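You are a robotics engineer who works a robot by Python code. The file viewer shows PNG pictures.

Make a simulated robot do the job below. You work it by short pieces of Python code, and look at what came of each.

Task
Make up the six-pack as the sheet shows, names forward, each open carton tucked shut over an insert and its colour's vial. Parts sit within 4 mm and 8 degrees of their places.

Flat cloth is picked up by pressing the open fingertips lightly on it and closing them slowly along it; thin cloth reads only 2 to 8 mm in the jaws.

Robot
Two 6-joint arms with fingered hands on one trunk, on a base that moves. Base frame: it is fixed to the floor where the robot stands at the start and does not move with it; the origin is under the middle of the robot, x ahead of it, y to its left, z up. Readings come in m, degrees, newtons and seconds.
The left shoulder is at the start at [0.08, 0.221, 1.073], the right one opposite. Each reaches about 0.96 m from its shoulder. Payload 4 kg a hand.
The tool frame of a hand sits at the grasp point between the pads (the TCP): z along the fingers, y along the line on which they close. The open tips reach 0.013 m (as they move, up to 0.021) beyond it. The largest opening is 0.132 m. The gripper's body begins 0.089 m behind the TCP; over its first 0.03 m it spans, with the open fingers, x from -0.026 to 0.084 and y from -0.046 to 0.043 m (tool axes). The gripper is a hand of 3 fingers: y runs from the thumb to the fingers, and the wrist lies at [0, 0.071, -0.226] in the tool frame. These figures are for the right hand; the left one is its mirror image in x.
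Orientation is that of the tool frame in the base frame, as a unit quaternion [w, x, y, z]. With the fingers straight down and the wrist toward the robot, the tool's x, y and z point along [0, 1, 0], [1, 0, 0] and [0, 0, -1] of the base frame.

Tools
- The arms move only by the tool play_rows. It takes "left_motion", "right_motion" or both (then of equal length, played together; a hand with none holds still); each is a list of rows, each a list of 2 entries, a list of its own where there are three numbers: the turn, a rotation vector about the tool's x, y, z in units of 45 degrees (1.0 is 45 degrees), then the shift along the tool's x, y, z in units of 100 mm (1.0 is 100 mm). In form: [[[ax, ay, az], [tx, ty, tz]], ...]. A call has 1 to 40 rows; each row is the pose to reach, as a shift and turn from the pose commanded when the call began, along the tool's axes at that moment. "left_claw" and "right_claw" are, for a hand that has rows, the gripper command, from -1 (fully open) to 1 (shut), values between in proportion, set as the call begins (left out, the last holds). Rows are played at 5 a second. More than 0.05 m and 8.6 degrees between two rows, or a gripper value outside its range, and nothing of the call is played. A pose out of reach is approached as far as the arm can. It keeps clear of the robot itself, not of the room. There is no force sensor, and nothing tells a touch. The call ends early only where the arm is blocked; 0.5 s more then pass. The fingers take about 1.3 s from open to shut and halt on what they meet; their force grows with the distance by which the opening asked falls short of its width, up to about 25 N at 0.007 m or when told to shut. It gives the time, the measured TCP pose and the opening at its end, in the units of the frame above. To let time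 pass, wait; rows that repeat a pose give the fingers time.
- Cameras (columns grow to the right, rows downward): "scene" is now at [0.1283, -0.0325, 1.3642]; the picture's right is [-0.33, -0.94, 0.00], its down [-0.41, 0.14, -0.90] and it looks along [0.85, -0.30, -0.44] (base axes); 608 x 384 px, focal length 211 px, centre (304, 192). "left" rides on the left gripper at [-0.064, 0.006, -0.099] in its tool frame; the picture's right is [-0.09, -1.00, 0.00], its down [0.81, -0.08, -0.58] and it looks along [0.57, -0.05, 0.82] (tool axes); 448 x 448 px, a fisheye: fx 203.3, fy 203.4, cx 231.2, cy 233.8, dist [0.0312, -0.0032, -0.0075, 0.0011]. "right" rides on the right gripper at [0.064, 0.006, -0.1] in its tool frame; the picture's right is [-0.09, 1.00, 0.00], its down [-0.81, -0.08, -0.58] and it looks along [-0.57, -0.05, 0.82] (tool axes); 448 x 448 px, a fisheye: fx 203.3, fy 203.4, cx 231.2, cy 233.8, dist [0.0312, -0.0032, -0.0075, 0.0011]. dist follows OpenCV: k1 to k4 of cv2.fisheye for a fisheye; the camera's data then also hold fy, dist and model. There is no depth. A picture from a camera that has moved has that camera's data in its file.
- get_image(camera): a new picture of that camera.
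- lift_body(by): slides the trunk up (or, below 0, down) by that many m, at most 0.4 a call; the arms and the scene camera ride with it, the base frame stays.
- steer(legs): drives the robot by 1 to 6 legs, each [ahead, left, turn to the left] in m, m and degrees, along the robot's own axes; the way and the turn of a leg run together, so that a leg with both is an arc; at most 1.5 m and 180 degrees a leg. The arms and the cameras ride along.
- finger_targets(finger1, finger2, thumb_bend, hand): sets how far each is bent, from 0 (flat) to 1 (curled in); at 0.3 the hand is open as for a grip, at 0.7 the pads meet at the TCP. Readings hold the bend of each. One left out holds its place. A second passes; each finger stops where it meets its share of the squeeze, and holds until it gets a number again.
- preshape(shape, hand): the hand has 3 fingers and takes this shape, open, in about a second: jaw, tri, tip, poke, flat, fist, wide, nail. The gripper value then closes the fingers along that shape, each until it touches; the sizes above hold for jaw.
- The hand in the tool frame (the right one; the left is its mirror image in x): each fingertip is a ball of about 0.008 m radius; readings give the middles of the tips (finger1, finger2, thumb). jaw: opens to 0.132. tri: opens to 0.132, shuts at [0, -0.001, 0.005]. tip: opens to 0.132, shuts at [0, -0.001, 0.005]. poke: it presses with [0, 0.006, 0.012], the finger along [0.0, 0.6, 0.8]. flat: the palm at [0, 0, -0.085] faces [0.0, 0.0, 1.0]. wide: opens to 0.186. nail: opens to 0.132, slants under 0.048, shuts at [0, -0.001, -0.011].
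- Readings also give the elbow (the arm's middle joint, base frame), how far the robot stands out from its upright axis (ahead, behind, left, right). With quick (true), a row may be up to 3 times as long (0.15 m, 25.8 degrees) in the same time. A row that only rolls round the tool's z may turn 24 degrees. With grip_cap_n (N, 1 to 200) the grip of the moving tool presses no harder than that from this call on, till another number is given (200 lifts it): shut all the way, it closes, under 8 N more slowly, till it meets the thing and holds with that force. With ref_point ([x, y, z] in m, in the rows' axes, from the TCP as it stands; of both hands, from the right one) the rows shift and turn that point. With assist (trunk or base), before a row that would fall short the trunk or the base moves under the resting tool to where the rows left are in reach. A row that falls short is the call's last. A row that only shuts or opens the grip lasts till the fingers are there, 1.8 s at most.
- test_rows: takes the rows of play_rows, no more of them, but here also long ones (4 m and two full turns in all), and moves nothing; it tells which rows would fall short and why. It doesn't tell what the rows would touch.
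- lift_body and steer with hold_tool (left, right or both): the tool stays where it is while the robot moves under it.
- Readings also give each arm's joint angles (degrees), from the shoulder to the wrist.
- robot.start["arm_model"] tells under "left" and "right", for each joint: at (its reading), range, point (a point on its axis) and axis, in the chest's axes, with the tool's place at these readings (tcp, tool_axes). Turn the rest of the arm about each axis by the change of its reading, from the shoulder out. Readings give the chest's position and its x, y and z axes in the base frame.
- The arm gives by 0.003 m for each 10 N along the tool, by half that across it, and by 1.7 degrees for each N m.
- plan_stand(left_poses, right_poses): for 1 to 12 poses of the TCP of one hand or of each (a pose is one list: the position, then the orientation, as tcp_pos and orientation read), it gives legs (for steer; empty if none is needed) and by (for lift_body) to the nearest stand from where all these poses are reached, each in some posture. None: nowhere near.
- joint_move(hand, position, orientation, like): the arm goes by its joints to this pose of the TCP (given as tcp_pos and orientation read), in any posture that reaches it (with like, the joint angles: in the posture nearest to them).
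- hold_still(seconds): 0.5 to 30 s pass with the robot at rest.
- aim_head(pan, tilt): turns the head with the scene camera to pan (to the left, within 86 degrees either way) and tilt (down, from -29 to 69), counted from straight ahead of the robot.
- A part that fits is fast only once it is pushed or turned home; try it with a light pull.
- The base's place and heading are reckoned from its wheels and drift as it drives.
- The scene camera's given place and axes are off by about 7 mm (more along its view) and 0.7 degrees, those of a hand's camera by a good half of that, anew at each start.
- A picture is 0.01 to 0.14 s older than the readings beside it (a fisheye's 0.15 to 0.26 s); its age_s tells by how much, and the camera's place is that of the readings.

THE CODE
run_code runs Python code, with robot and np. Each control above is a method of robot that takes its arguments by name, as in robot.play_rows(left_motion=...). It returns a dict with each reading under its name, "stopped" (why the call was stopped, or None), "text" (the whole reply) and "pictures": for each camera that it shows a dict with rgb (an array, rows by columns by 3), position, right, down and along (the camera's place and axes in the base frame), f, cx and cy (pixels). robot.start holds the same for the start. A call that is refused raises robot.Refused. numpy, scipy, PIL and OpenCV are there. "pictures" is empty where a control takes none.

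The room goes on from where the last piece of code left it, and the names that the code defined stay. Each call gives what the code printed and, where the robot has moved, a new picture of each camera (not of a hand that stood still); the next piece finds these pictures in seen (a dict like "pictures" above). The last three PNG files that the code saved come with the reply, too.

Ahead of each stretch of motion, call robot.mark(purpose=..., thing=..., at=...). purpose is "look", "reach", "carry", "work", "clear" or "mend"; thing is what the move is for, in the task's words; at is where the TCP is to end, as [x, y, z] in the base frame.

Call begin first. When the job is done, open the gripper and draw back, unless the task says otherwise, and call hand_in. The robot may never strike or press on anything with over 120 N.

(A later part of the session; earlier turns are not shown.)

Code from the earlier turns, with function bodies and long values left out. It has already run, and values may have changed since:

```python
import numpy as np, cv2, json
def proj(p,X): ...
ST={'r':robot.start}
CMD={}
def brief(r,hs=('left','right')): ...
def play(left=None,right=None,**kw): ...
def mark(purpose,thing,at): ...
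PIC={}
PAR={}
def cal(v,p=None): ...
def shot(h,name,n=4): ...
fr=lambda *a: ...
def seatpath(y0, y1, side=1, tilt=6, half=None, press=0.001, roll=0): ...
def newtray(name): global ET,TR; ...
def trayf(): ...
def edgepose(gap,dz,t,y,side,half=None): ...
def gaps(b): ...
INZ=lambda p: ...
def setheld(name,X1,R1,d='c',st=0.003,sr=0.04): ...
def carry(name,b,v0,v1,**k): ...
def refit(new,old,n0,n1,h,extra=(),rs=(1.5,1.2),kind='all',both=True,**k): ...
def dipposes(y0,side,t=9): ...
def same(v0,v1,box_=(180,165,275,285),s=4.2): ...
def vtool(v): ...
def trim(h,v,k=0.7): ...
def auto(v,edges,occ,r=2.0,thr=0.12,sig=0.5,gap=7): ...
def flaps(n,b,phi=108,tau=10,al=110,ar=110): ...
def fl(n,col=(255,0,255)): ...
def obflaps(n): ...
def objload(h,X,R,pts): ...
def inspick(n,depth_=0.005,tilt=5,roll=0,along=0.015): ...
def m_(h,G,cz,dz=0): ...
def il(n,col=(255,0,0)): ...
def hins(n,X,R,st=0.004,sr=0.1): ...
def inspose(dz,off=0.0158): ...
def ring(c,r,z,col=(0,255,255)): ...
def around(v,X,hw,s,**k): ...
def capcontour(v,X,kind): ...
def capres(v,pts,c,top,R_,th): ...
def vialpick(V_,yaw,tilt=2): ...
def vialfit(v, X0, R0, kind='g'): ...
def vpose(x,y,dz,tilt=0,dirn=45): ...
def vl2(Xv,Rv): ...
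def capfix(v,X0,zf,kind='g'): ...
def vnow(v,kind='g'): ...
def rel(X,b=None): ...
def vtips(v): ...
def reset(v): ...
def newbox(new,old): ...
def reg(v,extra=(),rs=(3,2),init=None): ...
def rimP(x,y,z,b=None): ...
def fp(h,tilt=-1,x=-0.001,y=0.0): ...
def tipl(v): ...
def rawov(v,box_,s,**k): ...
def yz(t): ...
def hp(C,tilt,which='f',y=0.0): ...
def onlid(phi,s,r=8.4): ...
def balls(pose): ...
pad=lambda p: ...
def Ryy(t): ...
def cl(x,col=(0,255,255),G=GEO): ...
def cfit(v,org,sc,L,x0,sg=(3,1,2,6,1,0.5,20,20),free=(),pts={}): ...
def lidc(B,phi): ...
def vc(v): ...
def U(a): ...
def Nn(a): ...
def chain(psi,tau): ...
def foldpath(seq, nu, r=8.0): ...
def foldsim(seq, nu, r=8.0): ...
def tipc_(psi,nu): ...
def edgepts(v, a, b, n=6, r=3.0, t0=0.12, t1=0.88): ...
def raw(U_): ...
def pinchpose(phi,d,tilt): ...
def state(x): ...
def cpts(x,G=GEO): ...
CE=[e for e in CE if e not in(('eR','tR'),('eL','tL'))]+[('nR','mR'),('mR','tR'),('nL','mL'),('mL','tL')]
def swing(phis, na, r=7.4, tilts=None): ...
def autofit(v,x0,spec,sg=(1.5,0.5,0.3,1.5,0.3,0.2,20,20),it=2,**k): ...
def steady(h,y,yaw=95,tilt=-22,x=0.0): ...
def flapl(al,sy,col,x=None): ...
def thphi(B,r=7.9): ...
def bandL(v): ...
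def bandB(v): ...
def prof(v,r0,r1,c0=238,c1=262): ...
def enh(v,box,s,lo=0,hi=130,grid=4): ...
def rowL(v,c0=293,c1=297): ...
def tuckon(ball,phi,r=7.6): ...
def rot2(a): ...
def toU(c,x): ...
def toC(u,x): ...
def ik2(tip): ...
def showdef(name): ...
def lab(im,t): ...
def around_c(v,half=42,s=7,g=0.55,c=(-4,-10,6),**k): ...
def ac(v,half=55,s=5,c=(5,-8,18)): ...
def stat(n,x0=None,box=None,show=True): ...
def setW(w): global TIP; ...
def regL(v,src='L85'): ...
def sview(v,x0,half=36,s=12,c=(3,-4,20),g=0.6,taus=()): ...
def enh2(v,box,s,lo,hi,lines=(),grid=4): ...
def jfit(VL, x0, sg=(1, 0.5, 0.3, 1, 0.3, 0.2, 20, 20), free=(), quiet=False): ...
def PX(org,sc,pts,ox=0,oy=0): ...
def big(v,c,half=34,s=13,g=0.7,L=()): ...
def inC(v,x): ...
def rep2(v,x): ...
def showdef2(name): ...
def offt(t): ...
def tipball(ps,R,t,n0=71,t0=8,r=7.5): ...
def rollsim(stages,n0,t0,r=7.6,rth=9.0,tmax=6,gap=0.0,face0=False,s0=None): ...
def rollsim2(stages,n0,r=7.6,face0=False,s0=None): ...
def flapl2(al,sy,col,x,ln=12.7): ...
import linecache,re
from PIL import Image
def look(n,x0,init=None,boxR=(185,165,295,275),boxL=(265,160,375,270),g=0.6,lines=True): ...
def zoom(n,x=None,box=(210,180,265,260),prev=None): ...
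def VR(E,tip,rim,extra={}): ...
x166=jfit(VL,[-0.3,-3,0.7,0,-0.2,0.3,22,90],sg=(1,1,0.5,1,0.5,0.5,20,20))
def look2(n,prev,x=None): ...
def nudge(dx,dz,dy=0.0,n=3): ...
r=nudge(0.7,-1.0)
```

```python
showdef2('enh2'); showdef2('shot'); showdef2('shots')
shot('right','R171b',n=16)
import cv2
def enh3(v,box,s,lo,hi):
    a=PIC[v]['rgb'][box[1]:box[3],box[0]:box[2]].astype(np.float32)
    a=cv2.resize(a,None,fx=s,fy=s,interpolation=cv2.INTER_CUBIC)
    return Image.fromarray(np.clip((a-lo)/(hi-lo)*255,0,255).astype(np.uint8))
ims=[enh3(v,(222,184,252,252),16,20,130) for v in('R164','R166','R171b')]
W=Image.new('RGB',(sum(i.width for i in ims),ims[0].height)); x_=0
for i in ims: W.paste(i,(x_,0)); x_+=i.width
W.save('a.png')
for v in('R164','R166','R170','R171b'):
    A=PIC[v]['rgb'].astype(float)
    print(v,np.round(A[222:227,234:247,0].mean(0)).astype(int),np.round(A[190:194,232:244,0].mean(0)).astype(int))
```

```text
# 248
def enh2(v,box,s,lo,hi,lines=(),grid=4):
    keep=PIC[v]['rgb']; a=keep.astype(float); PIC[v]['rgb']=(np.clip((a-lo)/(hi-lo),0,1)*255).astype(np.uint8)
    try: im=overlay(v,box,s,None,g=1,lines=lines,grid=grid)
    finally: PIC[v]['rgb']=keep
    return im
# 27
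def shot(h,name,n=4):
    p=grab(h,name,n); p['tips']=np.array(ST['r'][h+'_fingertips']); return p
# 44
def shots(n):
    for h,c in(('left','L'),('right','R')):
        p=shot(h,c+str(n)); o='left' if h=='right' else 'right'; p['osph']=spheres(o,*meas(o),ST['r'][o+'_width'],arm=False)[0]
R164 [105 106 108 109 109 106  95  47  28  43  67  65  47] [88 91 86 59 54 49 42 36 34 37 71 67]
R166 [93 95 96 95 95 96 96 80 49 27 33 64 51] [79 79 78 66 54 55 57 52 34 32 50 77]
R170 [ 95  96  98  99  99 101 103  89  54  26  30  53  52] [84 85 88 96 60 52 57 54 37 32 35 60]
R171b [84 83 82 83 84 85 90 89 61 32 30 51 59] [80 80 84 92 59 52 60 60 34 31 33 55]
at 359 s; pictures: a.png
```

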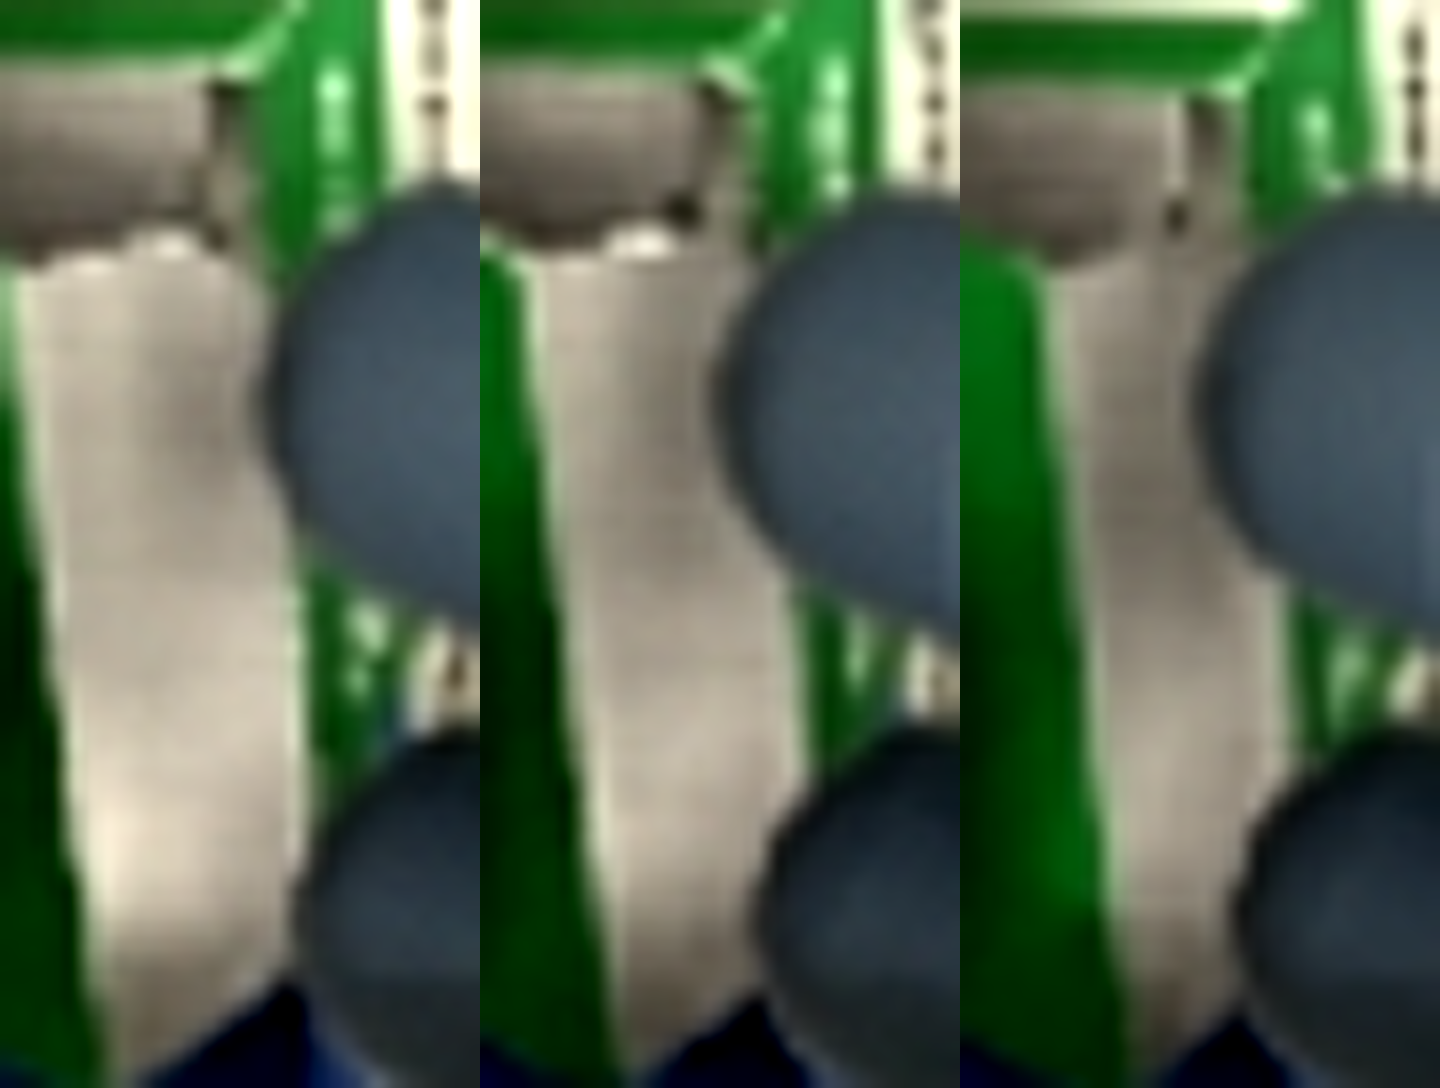

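```python
def subrow(v,y,x0,x1,ch=0):
    a=PIC[v]['rgb'][y,x0:x1+1,ch].astype(float); lo,hi=a[0],a[-1]
    return x0-0.5+np.sum(np.clip((a-hi)/(lo-hi),0,1))
def subcol(v,x,y0,y1,ch=0):
    a=PIC[v]['rgb'][y0:y1+1,x,ch].astype(float); lo,hi=a[0],a[-1]
    return y0-0.5+np.sum(np.clip((a-hi)/(lo-hi),0,1))
np.set_printoptions(linewidth=200)
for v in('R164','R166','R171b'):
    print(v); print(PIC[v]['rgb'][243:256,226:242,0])
showdef2('px'); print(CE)
```

```text
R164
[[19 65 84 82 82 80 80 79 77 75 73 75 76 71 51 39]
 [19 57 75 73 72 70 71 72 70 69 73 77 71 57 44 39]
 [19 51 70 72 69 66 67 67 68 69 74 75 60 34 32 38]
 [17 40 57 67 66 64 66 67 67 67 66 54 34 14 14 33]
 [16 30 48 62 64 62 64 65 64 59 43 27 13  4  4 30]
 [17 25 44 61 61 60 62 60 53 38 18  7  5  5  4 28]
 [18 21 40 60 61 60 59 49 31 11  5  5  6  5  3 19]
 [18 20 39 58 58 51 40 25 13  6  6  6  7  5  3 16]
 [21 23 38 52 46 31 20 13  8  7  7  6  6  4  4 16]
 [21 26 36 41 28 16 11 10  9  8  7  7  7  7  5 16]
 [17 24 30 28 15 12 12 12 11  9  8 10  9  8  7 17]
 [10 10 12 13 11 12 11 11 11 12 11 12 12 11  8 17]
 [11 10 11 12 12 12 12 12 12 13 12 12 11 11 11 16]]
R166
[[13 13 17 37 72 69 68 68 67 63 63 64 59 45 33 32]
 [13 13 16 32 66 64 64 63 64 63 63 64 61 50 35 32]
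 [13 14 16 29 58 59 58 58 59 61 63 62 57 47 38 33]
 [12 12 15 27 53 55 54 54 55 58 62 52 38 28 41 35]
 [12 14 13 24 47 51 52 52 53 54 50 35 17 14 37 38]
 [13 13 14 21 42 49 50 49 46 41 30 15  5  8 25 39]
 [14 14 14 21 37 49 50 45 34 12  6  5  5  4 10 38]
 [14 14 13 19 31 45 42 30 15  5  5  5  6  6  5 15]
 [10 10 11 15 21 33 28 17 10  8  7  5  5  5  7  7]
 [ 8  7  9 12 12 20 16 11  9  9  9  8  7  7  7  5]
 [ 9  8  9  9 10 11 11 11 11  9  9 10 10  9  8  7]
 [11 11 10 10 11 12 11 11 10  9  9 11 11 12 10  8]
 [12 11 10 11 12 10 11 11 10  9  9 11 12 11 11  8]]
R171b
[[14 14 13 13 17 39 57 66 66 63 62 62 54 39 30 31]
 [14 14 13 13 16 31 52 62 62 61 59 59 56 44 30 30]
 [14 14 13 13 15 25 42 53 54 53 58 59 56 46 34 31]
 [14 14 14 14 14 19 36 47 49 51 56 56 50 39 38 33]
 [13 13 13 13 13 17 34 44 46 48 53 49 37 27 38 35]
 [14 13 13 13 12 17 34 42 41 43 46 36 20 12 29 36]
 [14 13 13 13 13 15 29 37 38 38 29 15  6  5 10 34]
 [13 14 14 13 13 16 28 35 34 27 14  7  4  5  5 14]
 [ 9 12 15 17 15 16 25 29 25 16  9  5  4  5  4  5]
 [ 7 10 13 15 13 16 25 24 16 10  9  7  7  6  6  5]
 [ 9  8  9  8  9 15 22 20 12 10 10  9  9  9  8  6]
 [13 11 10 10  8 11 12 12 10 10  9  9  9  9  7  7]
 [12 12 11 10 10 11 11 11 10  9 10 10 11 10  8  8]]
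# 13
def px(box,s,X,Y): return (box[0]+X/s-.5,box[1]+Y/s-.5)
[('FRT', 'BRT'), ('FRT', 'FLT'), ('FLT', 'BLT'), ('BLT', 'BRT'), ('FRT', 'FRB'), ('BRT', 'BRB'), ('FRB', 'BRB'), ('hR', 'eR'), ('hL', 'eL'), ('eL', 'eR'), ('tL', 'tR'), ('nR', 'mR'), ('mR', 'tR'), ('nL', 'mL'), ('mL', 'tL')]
at 359 s; pictures: none, as the robot has not moved
```

```python
showdef2('proj')
PAR['R171b']=PAR['R171'] if 'R171' in PAR else None
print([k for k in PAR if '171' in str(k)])
for v,ph in(('R164',26),('R166',23.5),('R171',21)):
    out=[]
    for ta in(84,88,92,96,100):
        P=cpts(np.r_[x166[:6],ph,ta])[0]; u=proj(cal(v),np.array([P['nL'],P['mL'],P['tL']]))
        out.append((ta,round((u[1,1]-u[0,1])/(u[1,0]-u[0,0]),2)))
    print(v,out,np.round(u,1).tolist())
```

```text
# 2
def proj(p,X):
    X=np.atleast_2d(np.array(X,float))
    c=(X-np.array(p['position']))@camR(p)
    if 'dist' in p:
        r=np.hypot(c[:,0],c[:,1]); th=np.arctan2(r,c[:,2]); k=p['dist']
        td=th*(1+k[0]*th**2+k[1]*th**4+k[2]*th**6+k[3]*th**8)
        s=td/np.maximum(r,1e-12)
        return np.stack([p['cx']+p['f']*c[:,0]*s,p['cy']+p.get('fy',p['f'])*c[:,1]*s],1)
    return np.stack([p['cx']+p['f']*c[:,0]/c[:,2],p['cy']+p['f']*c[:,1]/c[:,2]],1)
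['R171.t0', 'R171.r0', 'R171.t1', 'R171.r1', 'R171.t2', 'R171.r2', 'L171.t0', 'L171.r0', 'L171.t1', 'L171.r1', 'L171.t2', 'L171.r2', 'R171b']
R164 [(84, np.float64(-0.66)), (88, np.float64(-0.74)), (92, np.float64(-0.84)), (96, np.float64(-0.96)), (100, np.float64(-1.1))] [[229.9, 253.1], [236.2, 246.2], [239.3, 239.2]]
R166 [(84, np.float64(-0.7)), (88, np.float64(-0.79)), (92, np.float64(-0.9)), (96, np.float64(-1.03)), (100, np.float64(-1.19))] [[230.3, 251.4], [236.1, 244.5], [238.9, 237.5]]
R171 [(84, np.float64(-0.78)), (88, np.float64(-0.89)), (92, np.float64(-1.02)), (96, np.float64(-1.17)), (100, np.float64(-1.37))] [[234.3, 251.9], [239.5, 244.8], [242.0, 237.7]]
at 359 s; pictures: none, as the robot has not moved
```

```python
del PAR['R171b']
def prof(v):
    A=PIC[v]['rgb'].astype(float)
    print(v,np.round(A[222:227,234:247,0].mean(0)).astype(int),np.round(A[191:195,232:244,0].mean(0)).astype(int),'E',round(np.mean([subrow(v,y,226,236) for y in(222,223,224,225,226)]),2))
def tri(vs,box=(222,184,252,258),s=15):
    ims=[enh3(v,box,s,15,120) for v in vs]
    W=Image.new('RGB',(sum(i.width for i in ims),ims[0].height)); x_=0
    for i in ims: W.paste(i,(x_,0)); x_+=i.width
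    W.save('a.png')
mark('work','green carton tuck flap',CMD['right'][0]+[0.001,0,0])
r=nudge(0.8,-0.2,n=4)
shot('right','R172',n=16); prof('R171b'); prof('R172'); tri(['R171b','R172']); print(PIC['R172']['rgb'][243:256,228:244,0])
```

```text
t 360.1 stopped None chest [0.2775, -0.0048, 1.4716]
  right [ 0.3908 -0.0995  0.9099] err mm [-2.6  1.   1.1] deg 0.2 w 0.0167 q [-35.0, -25.7, 0.0, 120.0, -39.3, -49.9, -131.2]
Traceback (most recent call last):
  File "code340", line 12, in <module>
    shot('right','R172',n=16); prof('R171b'); prof('R172'); tri(['R171b','R172']); print(PIC['R172']['rgb'][243:256,228:244,0])
    ~~~~^^^^^^^^^^^^^^^^^^^^^
  File "code27", line 31, in shot
    p=grab(h,name,n); p['tips']=np.array(ST['r'][h+'_fingertips']); return p
  File "code16", line 5, in grab
    p=W(ps[-1]); p['rgb']=np.clip(np.mean([q['rgb'].astype(float) for q in ps],0)+.5,0,255).astype(np.uint8)
TypeError: 'Image' object is not callable
at 360 s; pictures: scene
```

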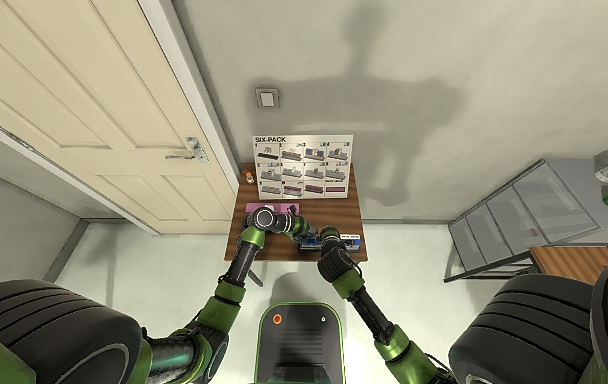

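```python
ks=sorted([int(k[4:]) for k in linecache.cache if re.fullmatch(r'code\d+',k)])
SRC={k:''.join(linecache.cache['code%d'%k][2]) for k in ks}
import ast
def defs(name,upto=10**9):
    out=[]
    for k in ks:
        if k>upto: break
        try: t=ast.parse(SRC[k])
        except Exception: continue
        for n in t.body:
            if isinstance(n,ast.FunctionDef) and n.name==name: out.append((k,ast.get_source_segment(SRC[k],n)))
    return out
for nm in('W','tri','prof','zoom','nudge','look2','enh3','subrow','subcol','defs'):
    print(nm,[k for k,_ in defs(nm)])
print(defs('W')[-1][1])
```

```text
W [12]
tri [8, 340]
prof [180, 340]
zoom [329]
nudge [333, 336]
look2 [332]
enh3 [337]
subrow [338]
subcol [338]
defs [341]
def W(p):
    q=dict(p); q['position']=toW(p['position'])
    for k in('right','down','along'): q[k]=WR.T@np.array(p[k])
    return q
at 360 s; pictures: none, as the robot has not moved
```

```python
exec(defs('W')[-1][1]); exec(defs('tri')[0][1]); exec(defs('prof')[0][1])
def tprof(v):
    A=PIC[v]['rgb'].astype(float)
    print(v,np.round(A[222:227,234:247,0].mean(0)).astype(int),np.round(A[191:195,232:244,0].mean(0)).astype(int),'E',round(np.mean([subrow(v,y,226,236) for y in(222,223,224,225,226)]),2))
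def side3(vs,box=(222,184,252,258),s=15,lo=15,hi=120):
    ims=[enh3(v,box,s,lo,hi) for v in vs]
    M_=Image.new('RGB',(sum(i.width for i in ims),ims[0].height)); x_=0
    for i in ims: M_.paste(i,(x_,0)); x_+=i.width
    M_.save('a.png')
shot('right','R172',n=16); tprof('R171b'); tprof('R172'); side3(['R171b','R172']); print(PIC['R172']['rgb'][243:256,228:244,0])
```

```text
R171b [84 83 82 83 84 85 90 89 61 32 30 51 59] [78 79 84 92 64 55 60 58 34 30 32 54] E 228.98
R172 [77 77 77 78 79 81 87 88 64 38 32 50 60] [68 70 77 89 59 52 55 52 32 30 32 52] E 230.57
[[14 14 14 13 17 38 60 51 52 53 48 38 28 29 33 35]
 [14 14 14 13 15 35 54 48 48 47 46 41 30 30 33 34]
 [14 14 14 13 15 32 51 46 47 48 45 40 32 30 31 32]
 [14 14 13 13 15 30 48 44 46 43 35 26 36 34 32 30]
 [14 14 13 13 14 30 47 38 40 37 25 16 37 36 33 31]
 [14 14 13 12 14 30 46 31 34 29 18 11 29 37 36 33]
 [15 15 14 13 15 28 43 31 28 17  7  3 10 35 39 34]
 [12 11 13 13 14 24 34 26 20 12  8  4  6 27 39 40]
 [ 9  8  9 11 15 22 28 26 16 10  9  7  7 13 25 36]
 [ 8  7  8 10 14 17 19 21 13  9  9  9  8  5 14 29]
 [10 10 10 10 10 10 10 11 10 10  8  9  9  6 12 23]
 [11 10 10 10 11 11  9 10 10 10 10 10  9  7 13 22]
 [12 11 12 12 12 11 11 10  9 10 10 10  9  8 14 23]]
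at 360 s; pictures: a.png
```

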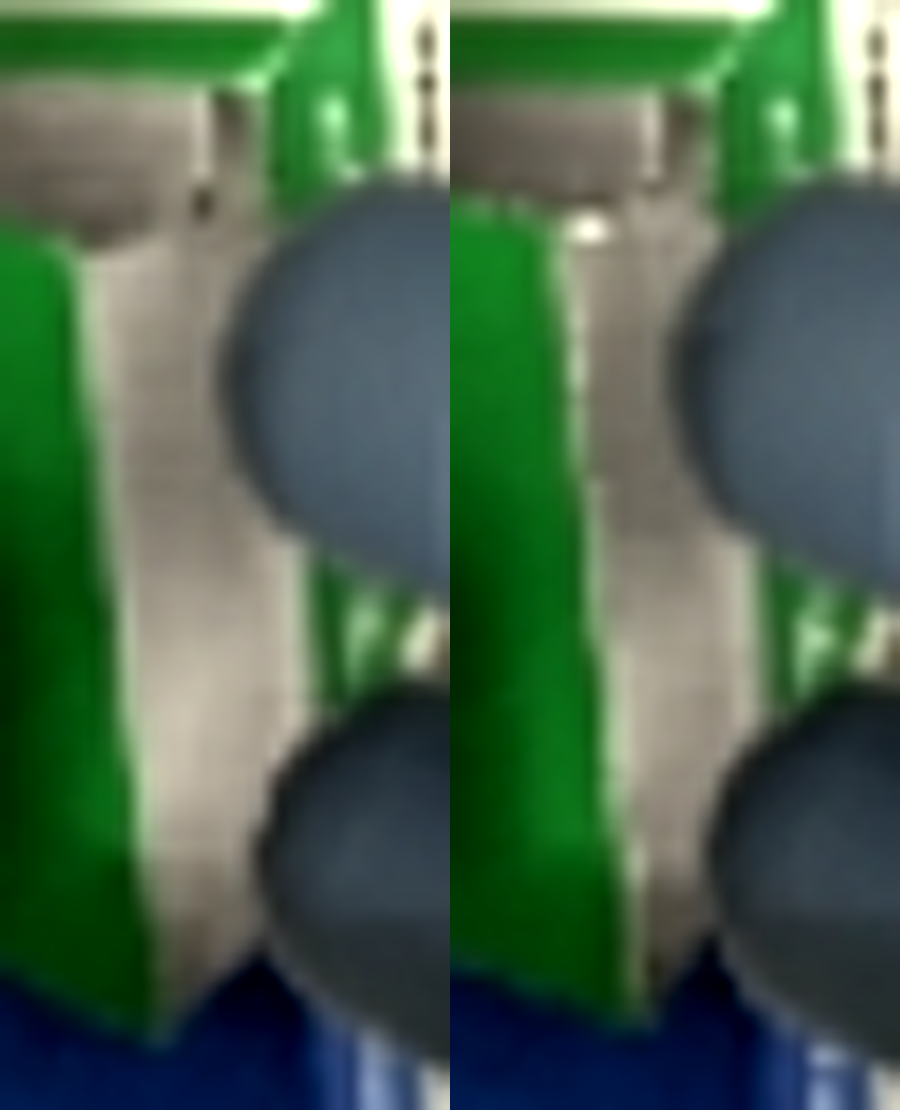

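```python
look(173,np.r_[x166[:6],18,97],'R171',boxR=(185,160,295,270))
```

```text
R173 t0=-1.7(0.2) r0=0.3(0.1) t1=-0.1(0.3) r1=0.5(0.1) t2=2.2(0.1) r2=-0.3(0.1)
[[-25.4, -13.6, 4.0], [-25.7, 10.2, 4.0], [1.6, -1.6, 15.0]] [[0.0124, 0.0128, 0.0062], [-0.0114, 0.0131, 0.006], [0.0003, -0.0162, 0.0035]] [0.67, 0.67, 0.66] dx -0.1
at 360 s; pictures: a.png
```

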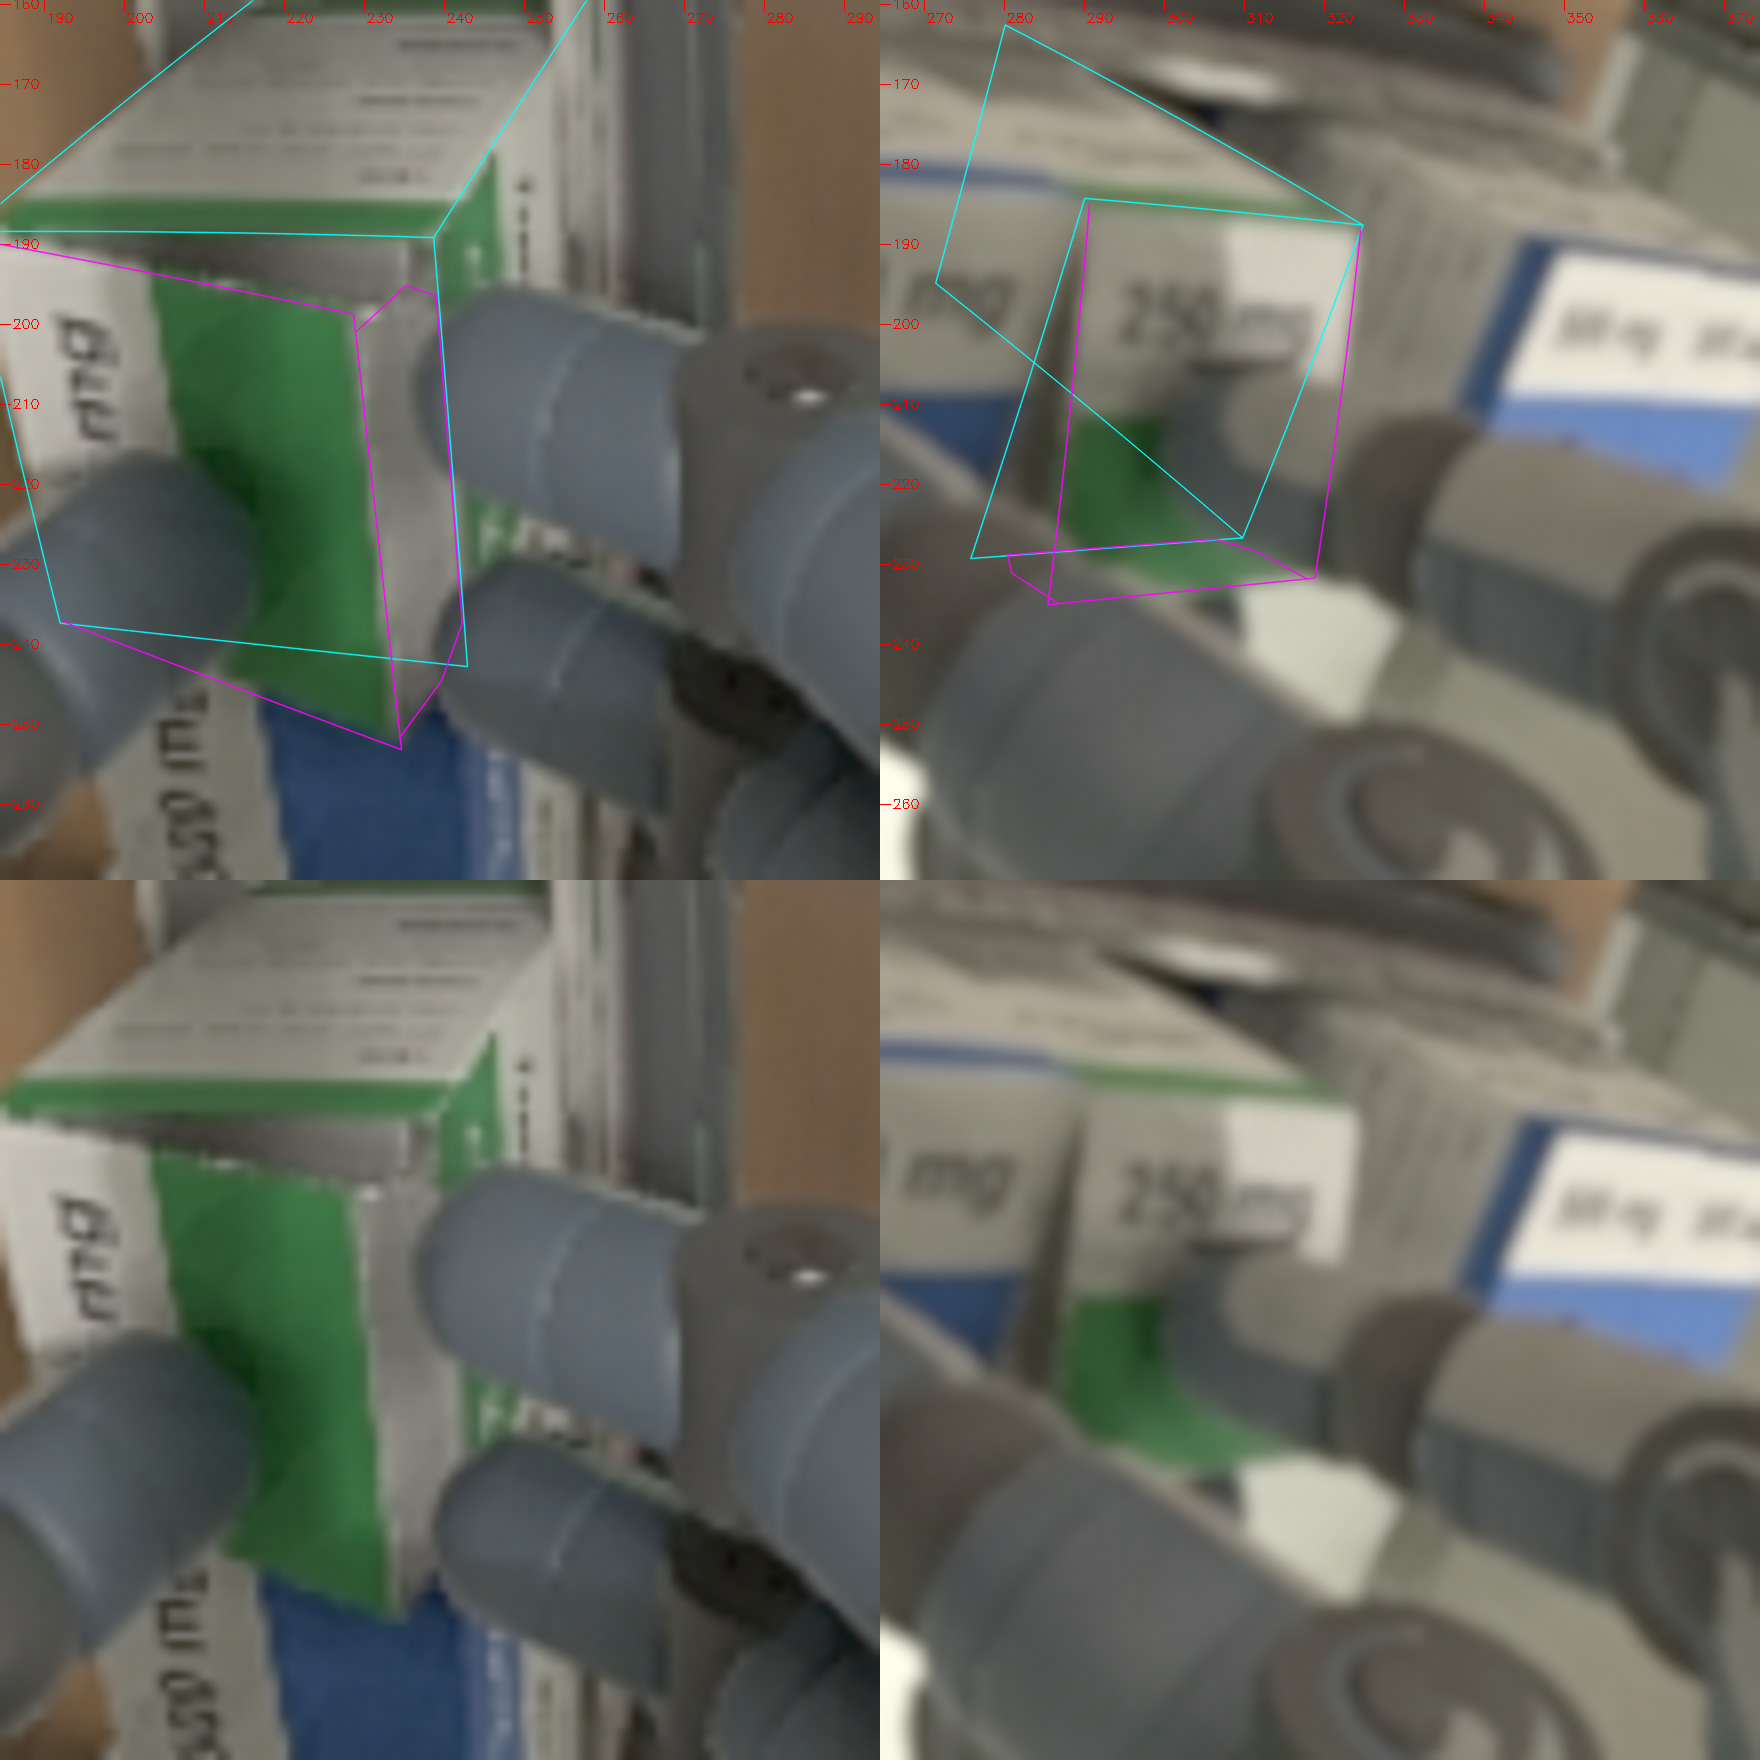

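```python
mark('work','green carton lid',CMD['right'][0])
r=robot.finger_targets(thumb_bend=0.676,hand='right'); ST['r']=r; brief(r,['right'])
look(174,np.r_[x166[:6],15,97],'R173',boxR=(185,160,295,270))
shot('right','R174b',n=12); tprof('R172'); tprof('R174b')
```

```text
t 361.5 stopped None chest [0.2775, -0.0048, 1.4715]
  right [ 0.3912 -0.0995  0.9097] err mm [-2.3  1.   0.9] deg 0.2 w 0.0144 q [-34.9, -25.7, 0.0, 119.9, -39.2, -49.9, -131.3]
R174 t0=-1.9(0.2) r0=0.2(0.1) t1=0.2(0.3) r1=0.5(0.1) t2=1.6(0.1) r2=-0.5(0.1)
[[-26.7, -13.7, 3.8], [-25.7, 10.9, 7.2], [-2.0, -1.3, 16.5]] [[0.0124, 0.0146, 0.0065], [-0.0122, 0.0126, 0.0034], [0.0, -0.0127, 0.0015]] [0.66, 0.68, 0.65] dx -0.39
R172 [77 77 77 78 79 81 87 88 64 38 32 50 60] [68 70 77 89 59 52 55 52 32 30 32 52] E 230.57
R174b [81 83 83 84 85 87 89 91 93 86 63 35 37] [70 72 73 74 75 70 62 55 58 52 42 36] E 232.8
at 361 s; pictures: scene, a.png
```

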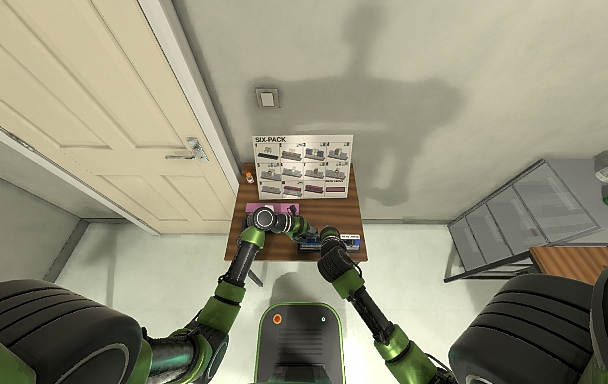

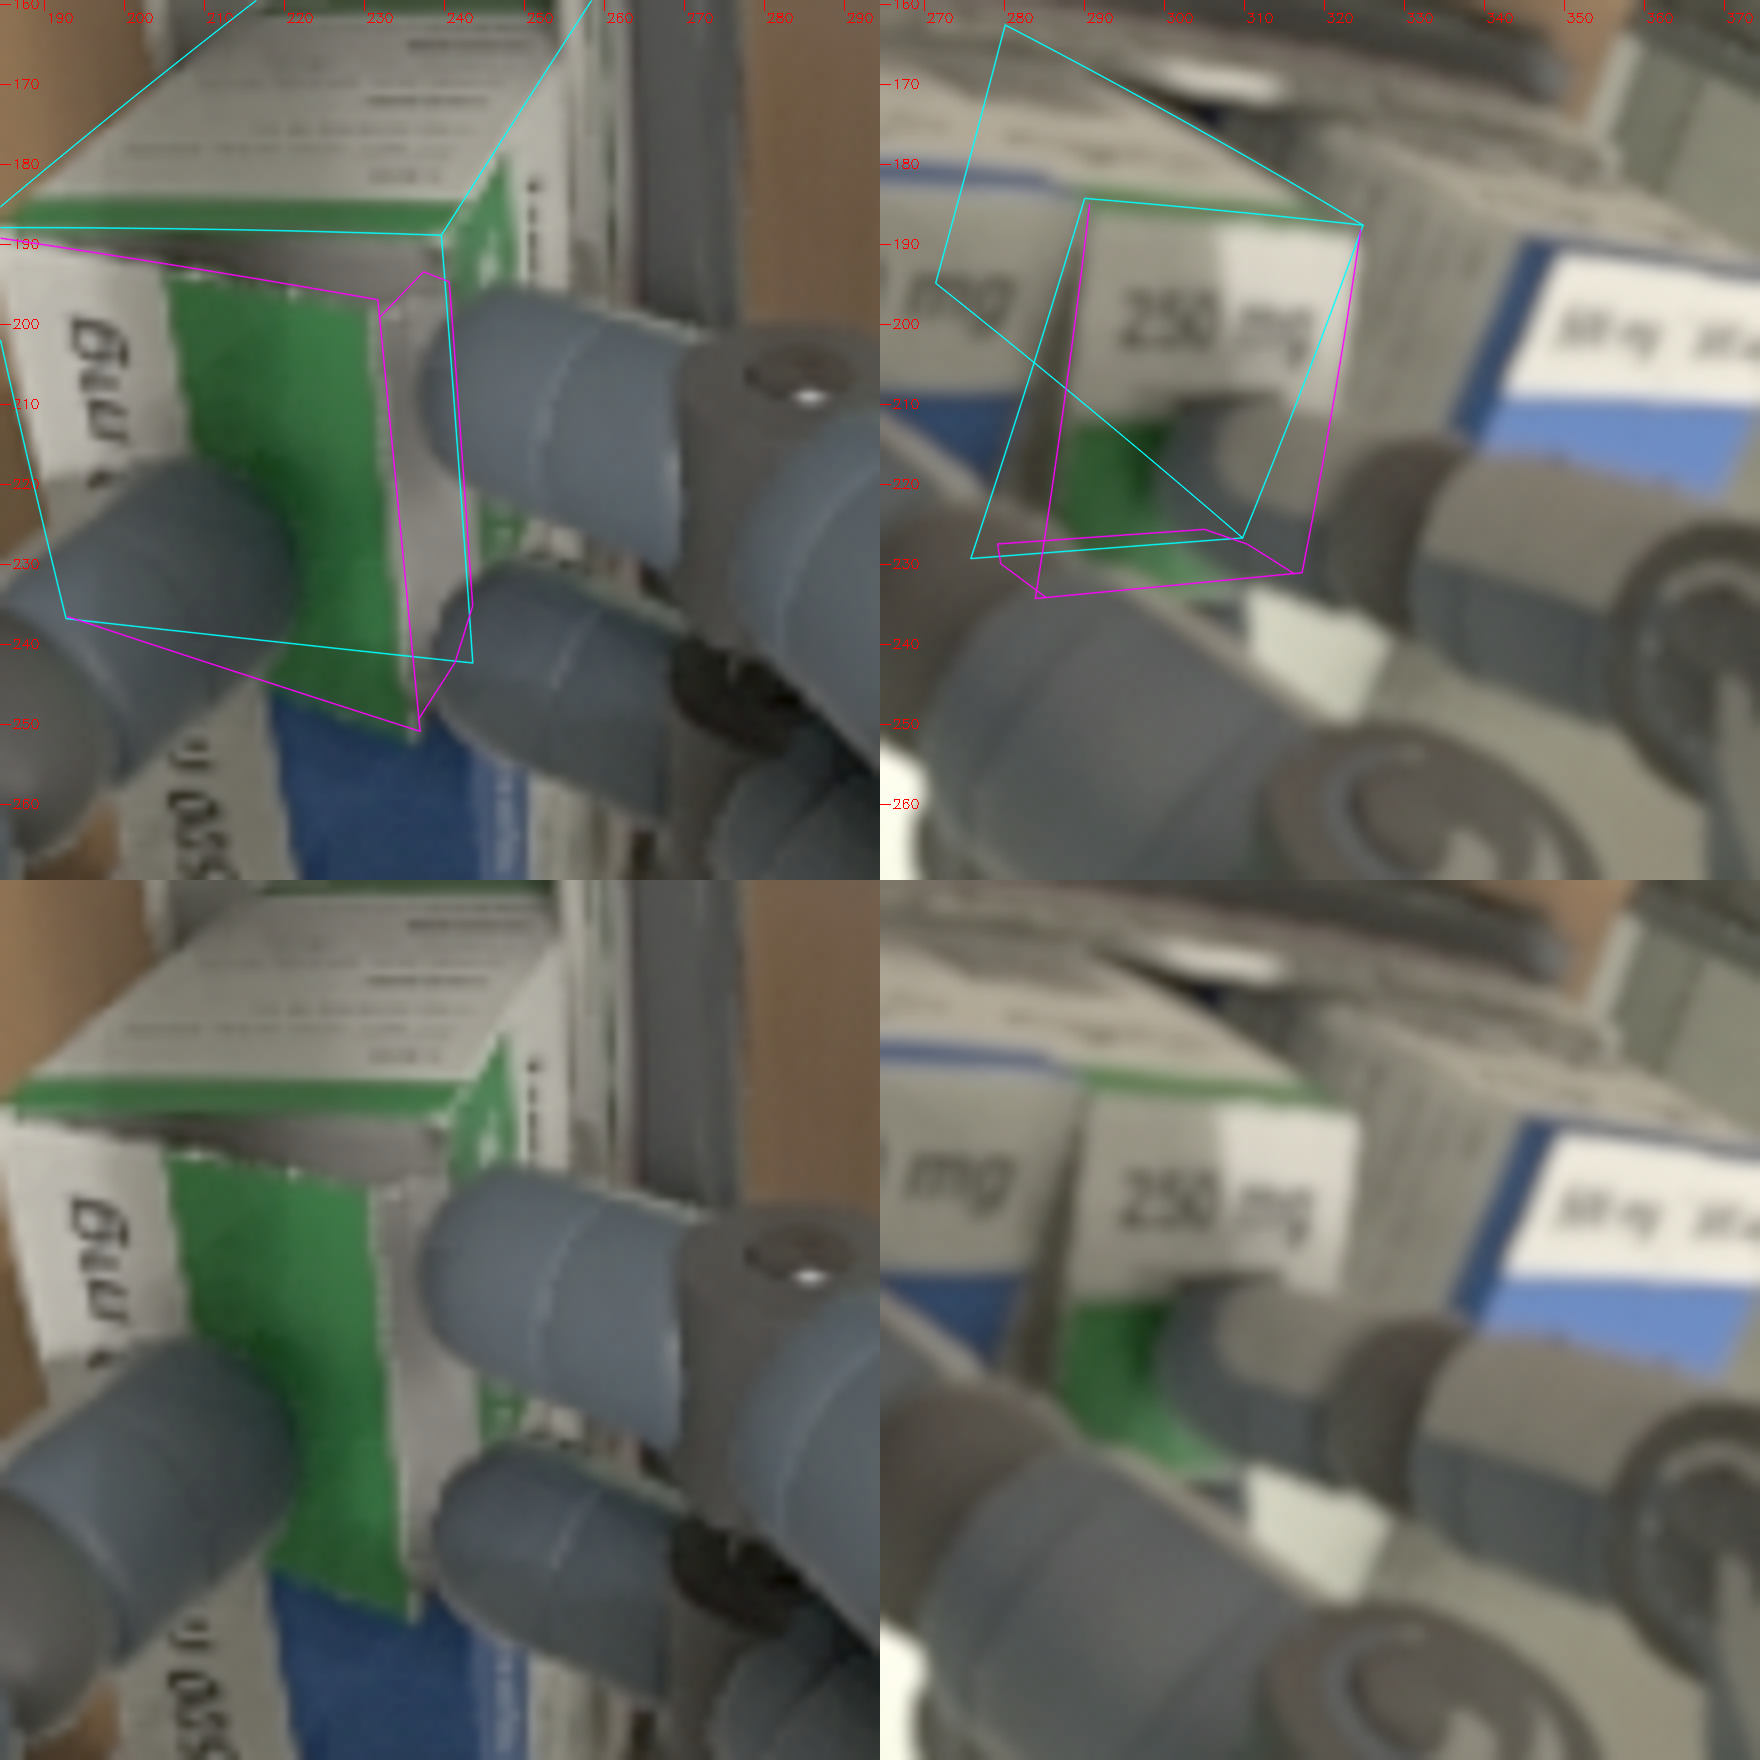

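```python
def tprof(v):
    A=PIC[v]['rgb'].astype(float)
    E_=np.mean([subrow(v,y,227,238) for y in(222,223,224,225,226)]); R_=np.mean([subrow(v,y,240,246) if A[y,246,0]<45 else subrow(v,y,239,245) for y in(222,223,224,225,226)])
    print(v,np.round(A[222:227,234:249,0].mean(0)).astype(int),np.round(A[191:195,234:246,0].mean(0)).astype(int),'E',round(E_,2))
mark('work','green carton tuck flap',CMD['right'][0]+[0,0,0.001])
r=nudge(0.0,1.3,n=4); print(r['right_fingertips'],r['right_bend'])
shot('right','R175',n=12); tprof('R174b'); tprof('R175'); side3(['R172','R174b','R175'],box=(222,184,254,258))
```

```text
t 362.9 stopped None chest [0.2776, -0.0048, 1.4716]
  right [ 0.3917 -0.0993  0.9121] err mm [-1.7  1.2  2. ] deg 0.2 w 0.015 q [-35.0, -25.7, 0.0, 120.3, -39.1, -50.2, -131.5]
[[0.0124, 0.0146, 0.0065], [-0.0117, 0.0136, 0.0043], [0.0002, -0.0136, 0.003]] [0.66, 0.67, 0.66]
R174b [81 83 83 84 85 87 89 91 93 86 63 35 37 44 44] [73 74 75 70 62 55 58 52 42 36 48 81] E 232.94
R175 [85 86 85 86 85 86 85 47 27 25 34 66 51 40 51] [72 60 54 56 52 41 31 32 64 83 73 38] E 229.24
at 363 s; pictures: scene, a.png
```

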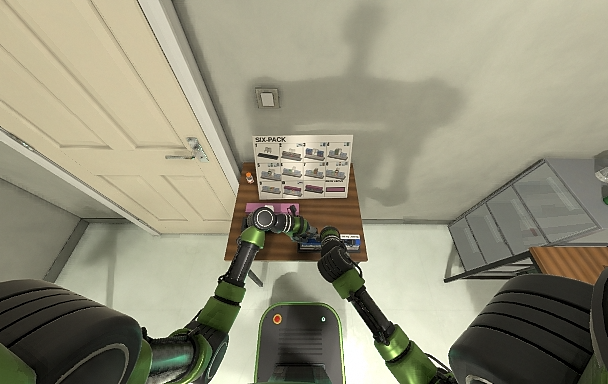

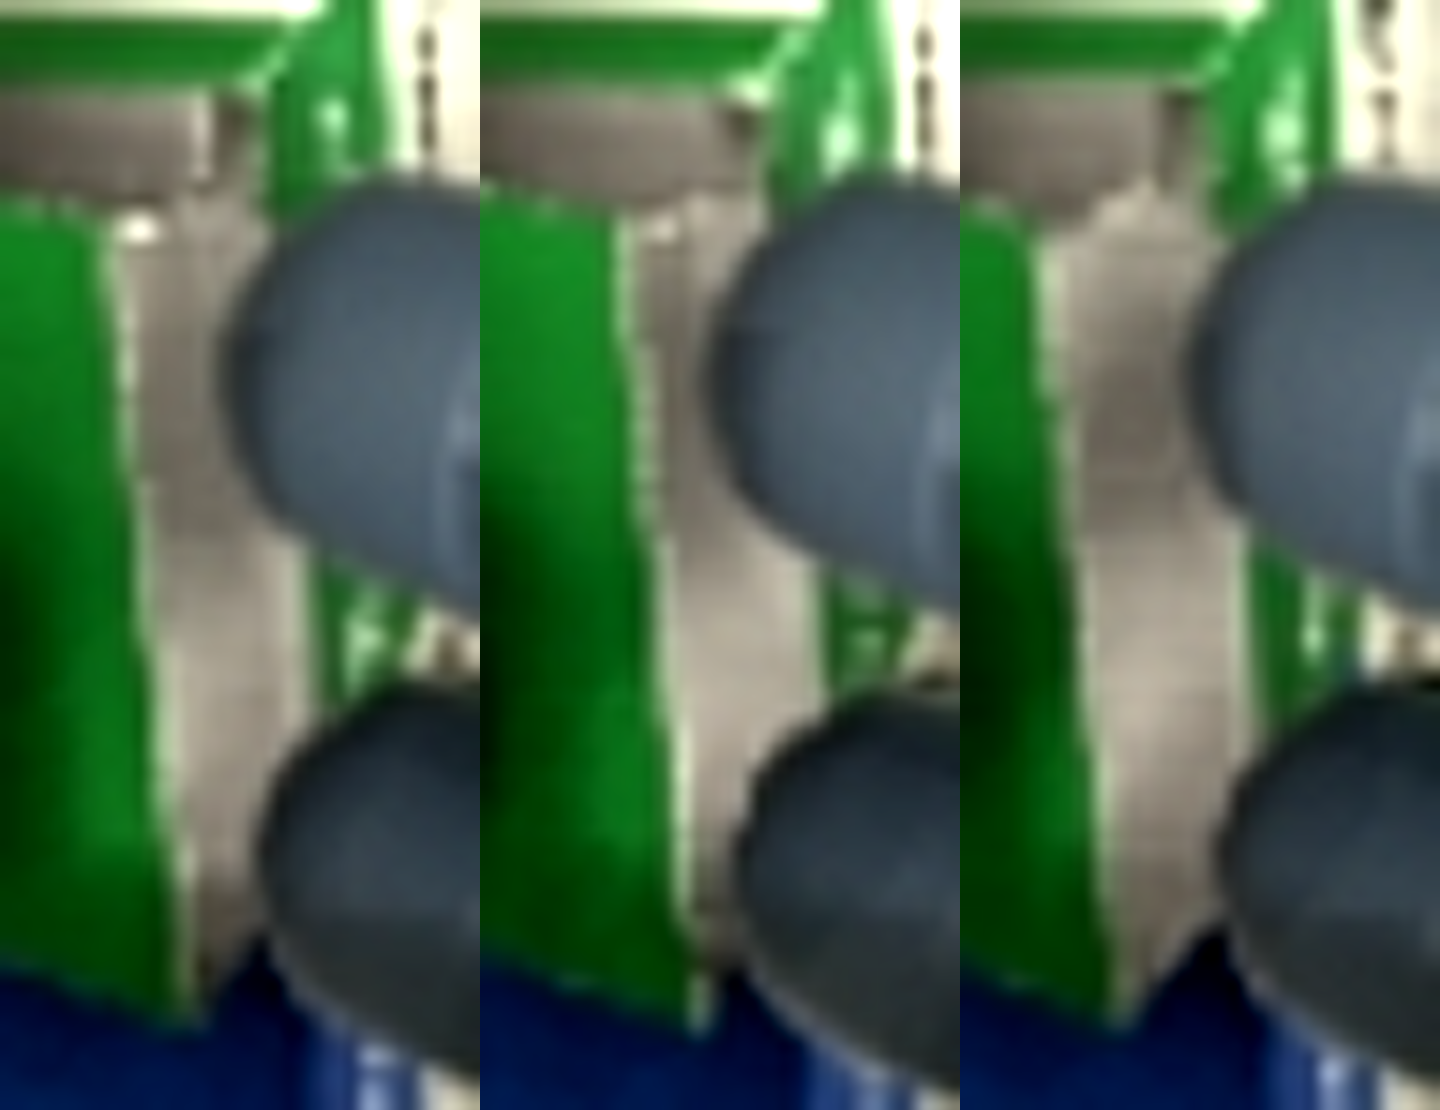

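```python
print(PIC['R175']['rgb'][243:256,228:244,0])
look(176,np.r_[x166[:6],18.5,95],'R171',boxR=(185,160,295,270))
for v,ph in(('R176',18.5),):
    out=[]
    for ta in(84,88,92,96,100):
        P=cpts(np.r_[x166[:6],ph,ta])[0]; u=proj(cal(v),np.array([P['nL'],P['mL'],P['tL']]))
        out.append((ta,round((u[1,1]-u[0,1])/(u[1,0]-u[0,0]),2)))
    print(v,out,np.round(u,1).tolist())
```

```text
[[14 14 21 49 56 57 58 57 56 57 52 40 32 32 32 32]
 [13 13 18 39 51 55 57 57 57 57 54 44 33 31 31 31]
 [13 13 17 34 49 55 55 56 59 55 44 33 35 31 29 30]
 [13 13 16 27 43 51 50 55 57 39 22 19 38 33 31 31]
 [13 13 15 21 40 49 48 54 46 23  6 13 37 36 33 32]
 [13 13 14 20 41 49 46 48 28 11  4 10 29 39 37 32]
 [14 13 14 19 43 50 38 26 10  4  4  4 12 43 44 34]
 [13 14 14 20 39 42 28 14  8  6  5  4  6 29 39 38]
 [10 11 12 21 34 32 17  8  8  8  7  6  4 12 25 36]
 [ 8  9 10 16 24 21 11  8  8  8  8  7  5  4 15 30]
 [ 8  9  9 10 11 11  9  9  8  8  8  8  8  5 13 25]
 [ 9  9 10 11 11 10 10  9  9  9  9 10  8  7 15 25]
 [11 11 12 11 11 11 10  9  9 10 11 11  9  7 16 26]]
R176 t0=-2.0(0.2) r0=0.3(0.1) t1=-0.7(0.3) r1=0.4(0.1) t2=1.6(0.1) r2=-0.2(0.1)
[[-27.3, -13.9, 4.6], [-26.9, 10.2, 6.8], [-1.3, -1.8, 16.1]] [[0.0124, 0.0146, 0.0065], [-0.0117, 0.0136, 0.0043], [0.0002, -0.0136, 0.003]] [0.66, 0.67, 0.66] dx 0.46
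R176 [(84, np.float64(-0.83)), (88, np.float64(-0.95)), (92, np.float64(-1.1)), (96, np.float64(-1.28)), (100, np.float64(-1.51))] [[234.6, 250.9], [239.3, 243.8], [241.6, 236.7]]
at 363 s; pictures: a.png
```

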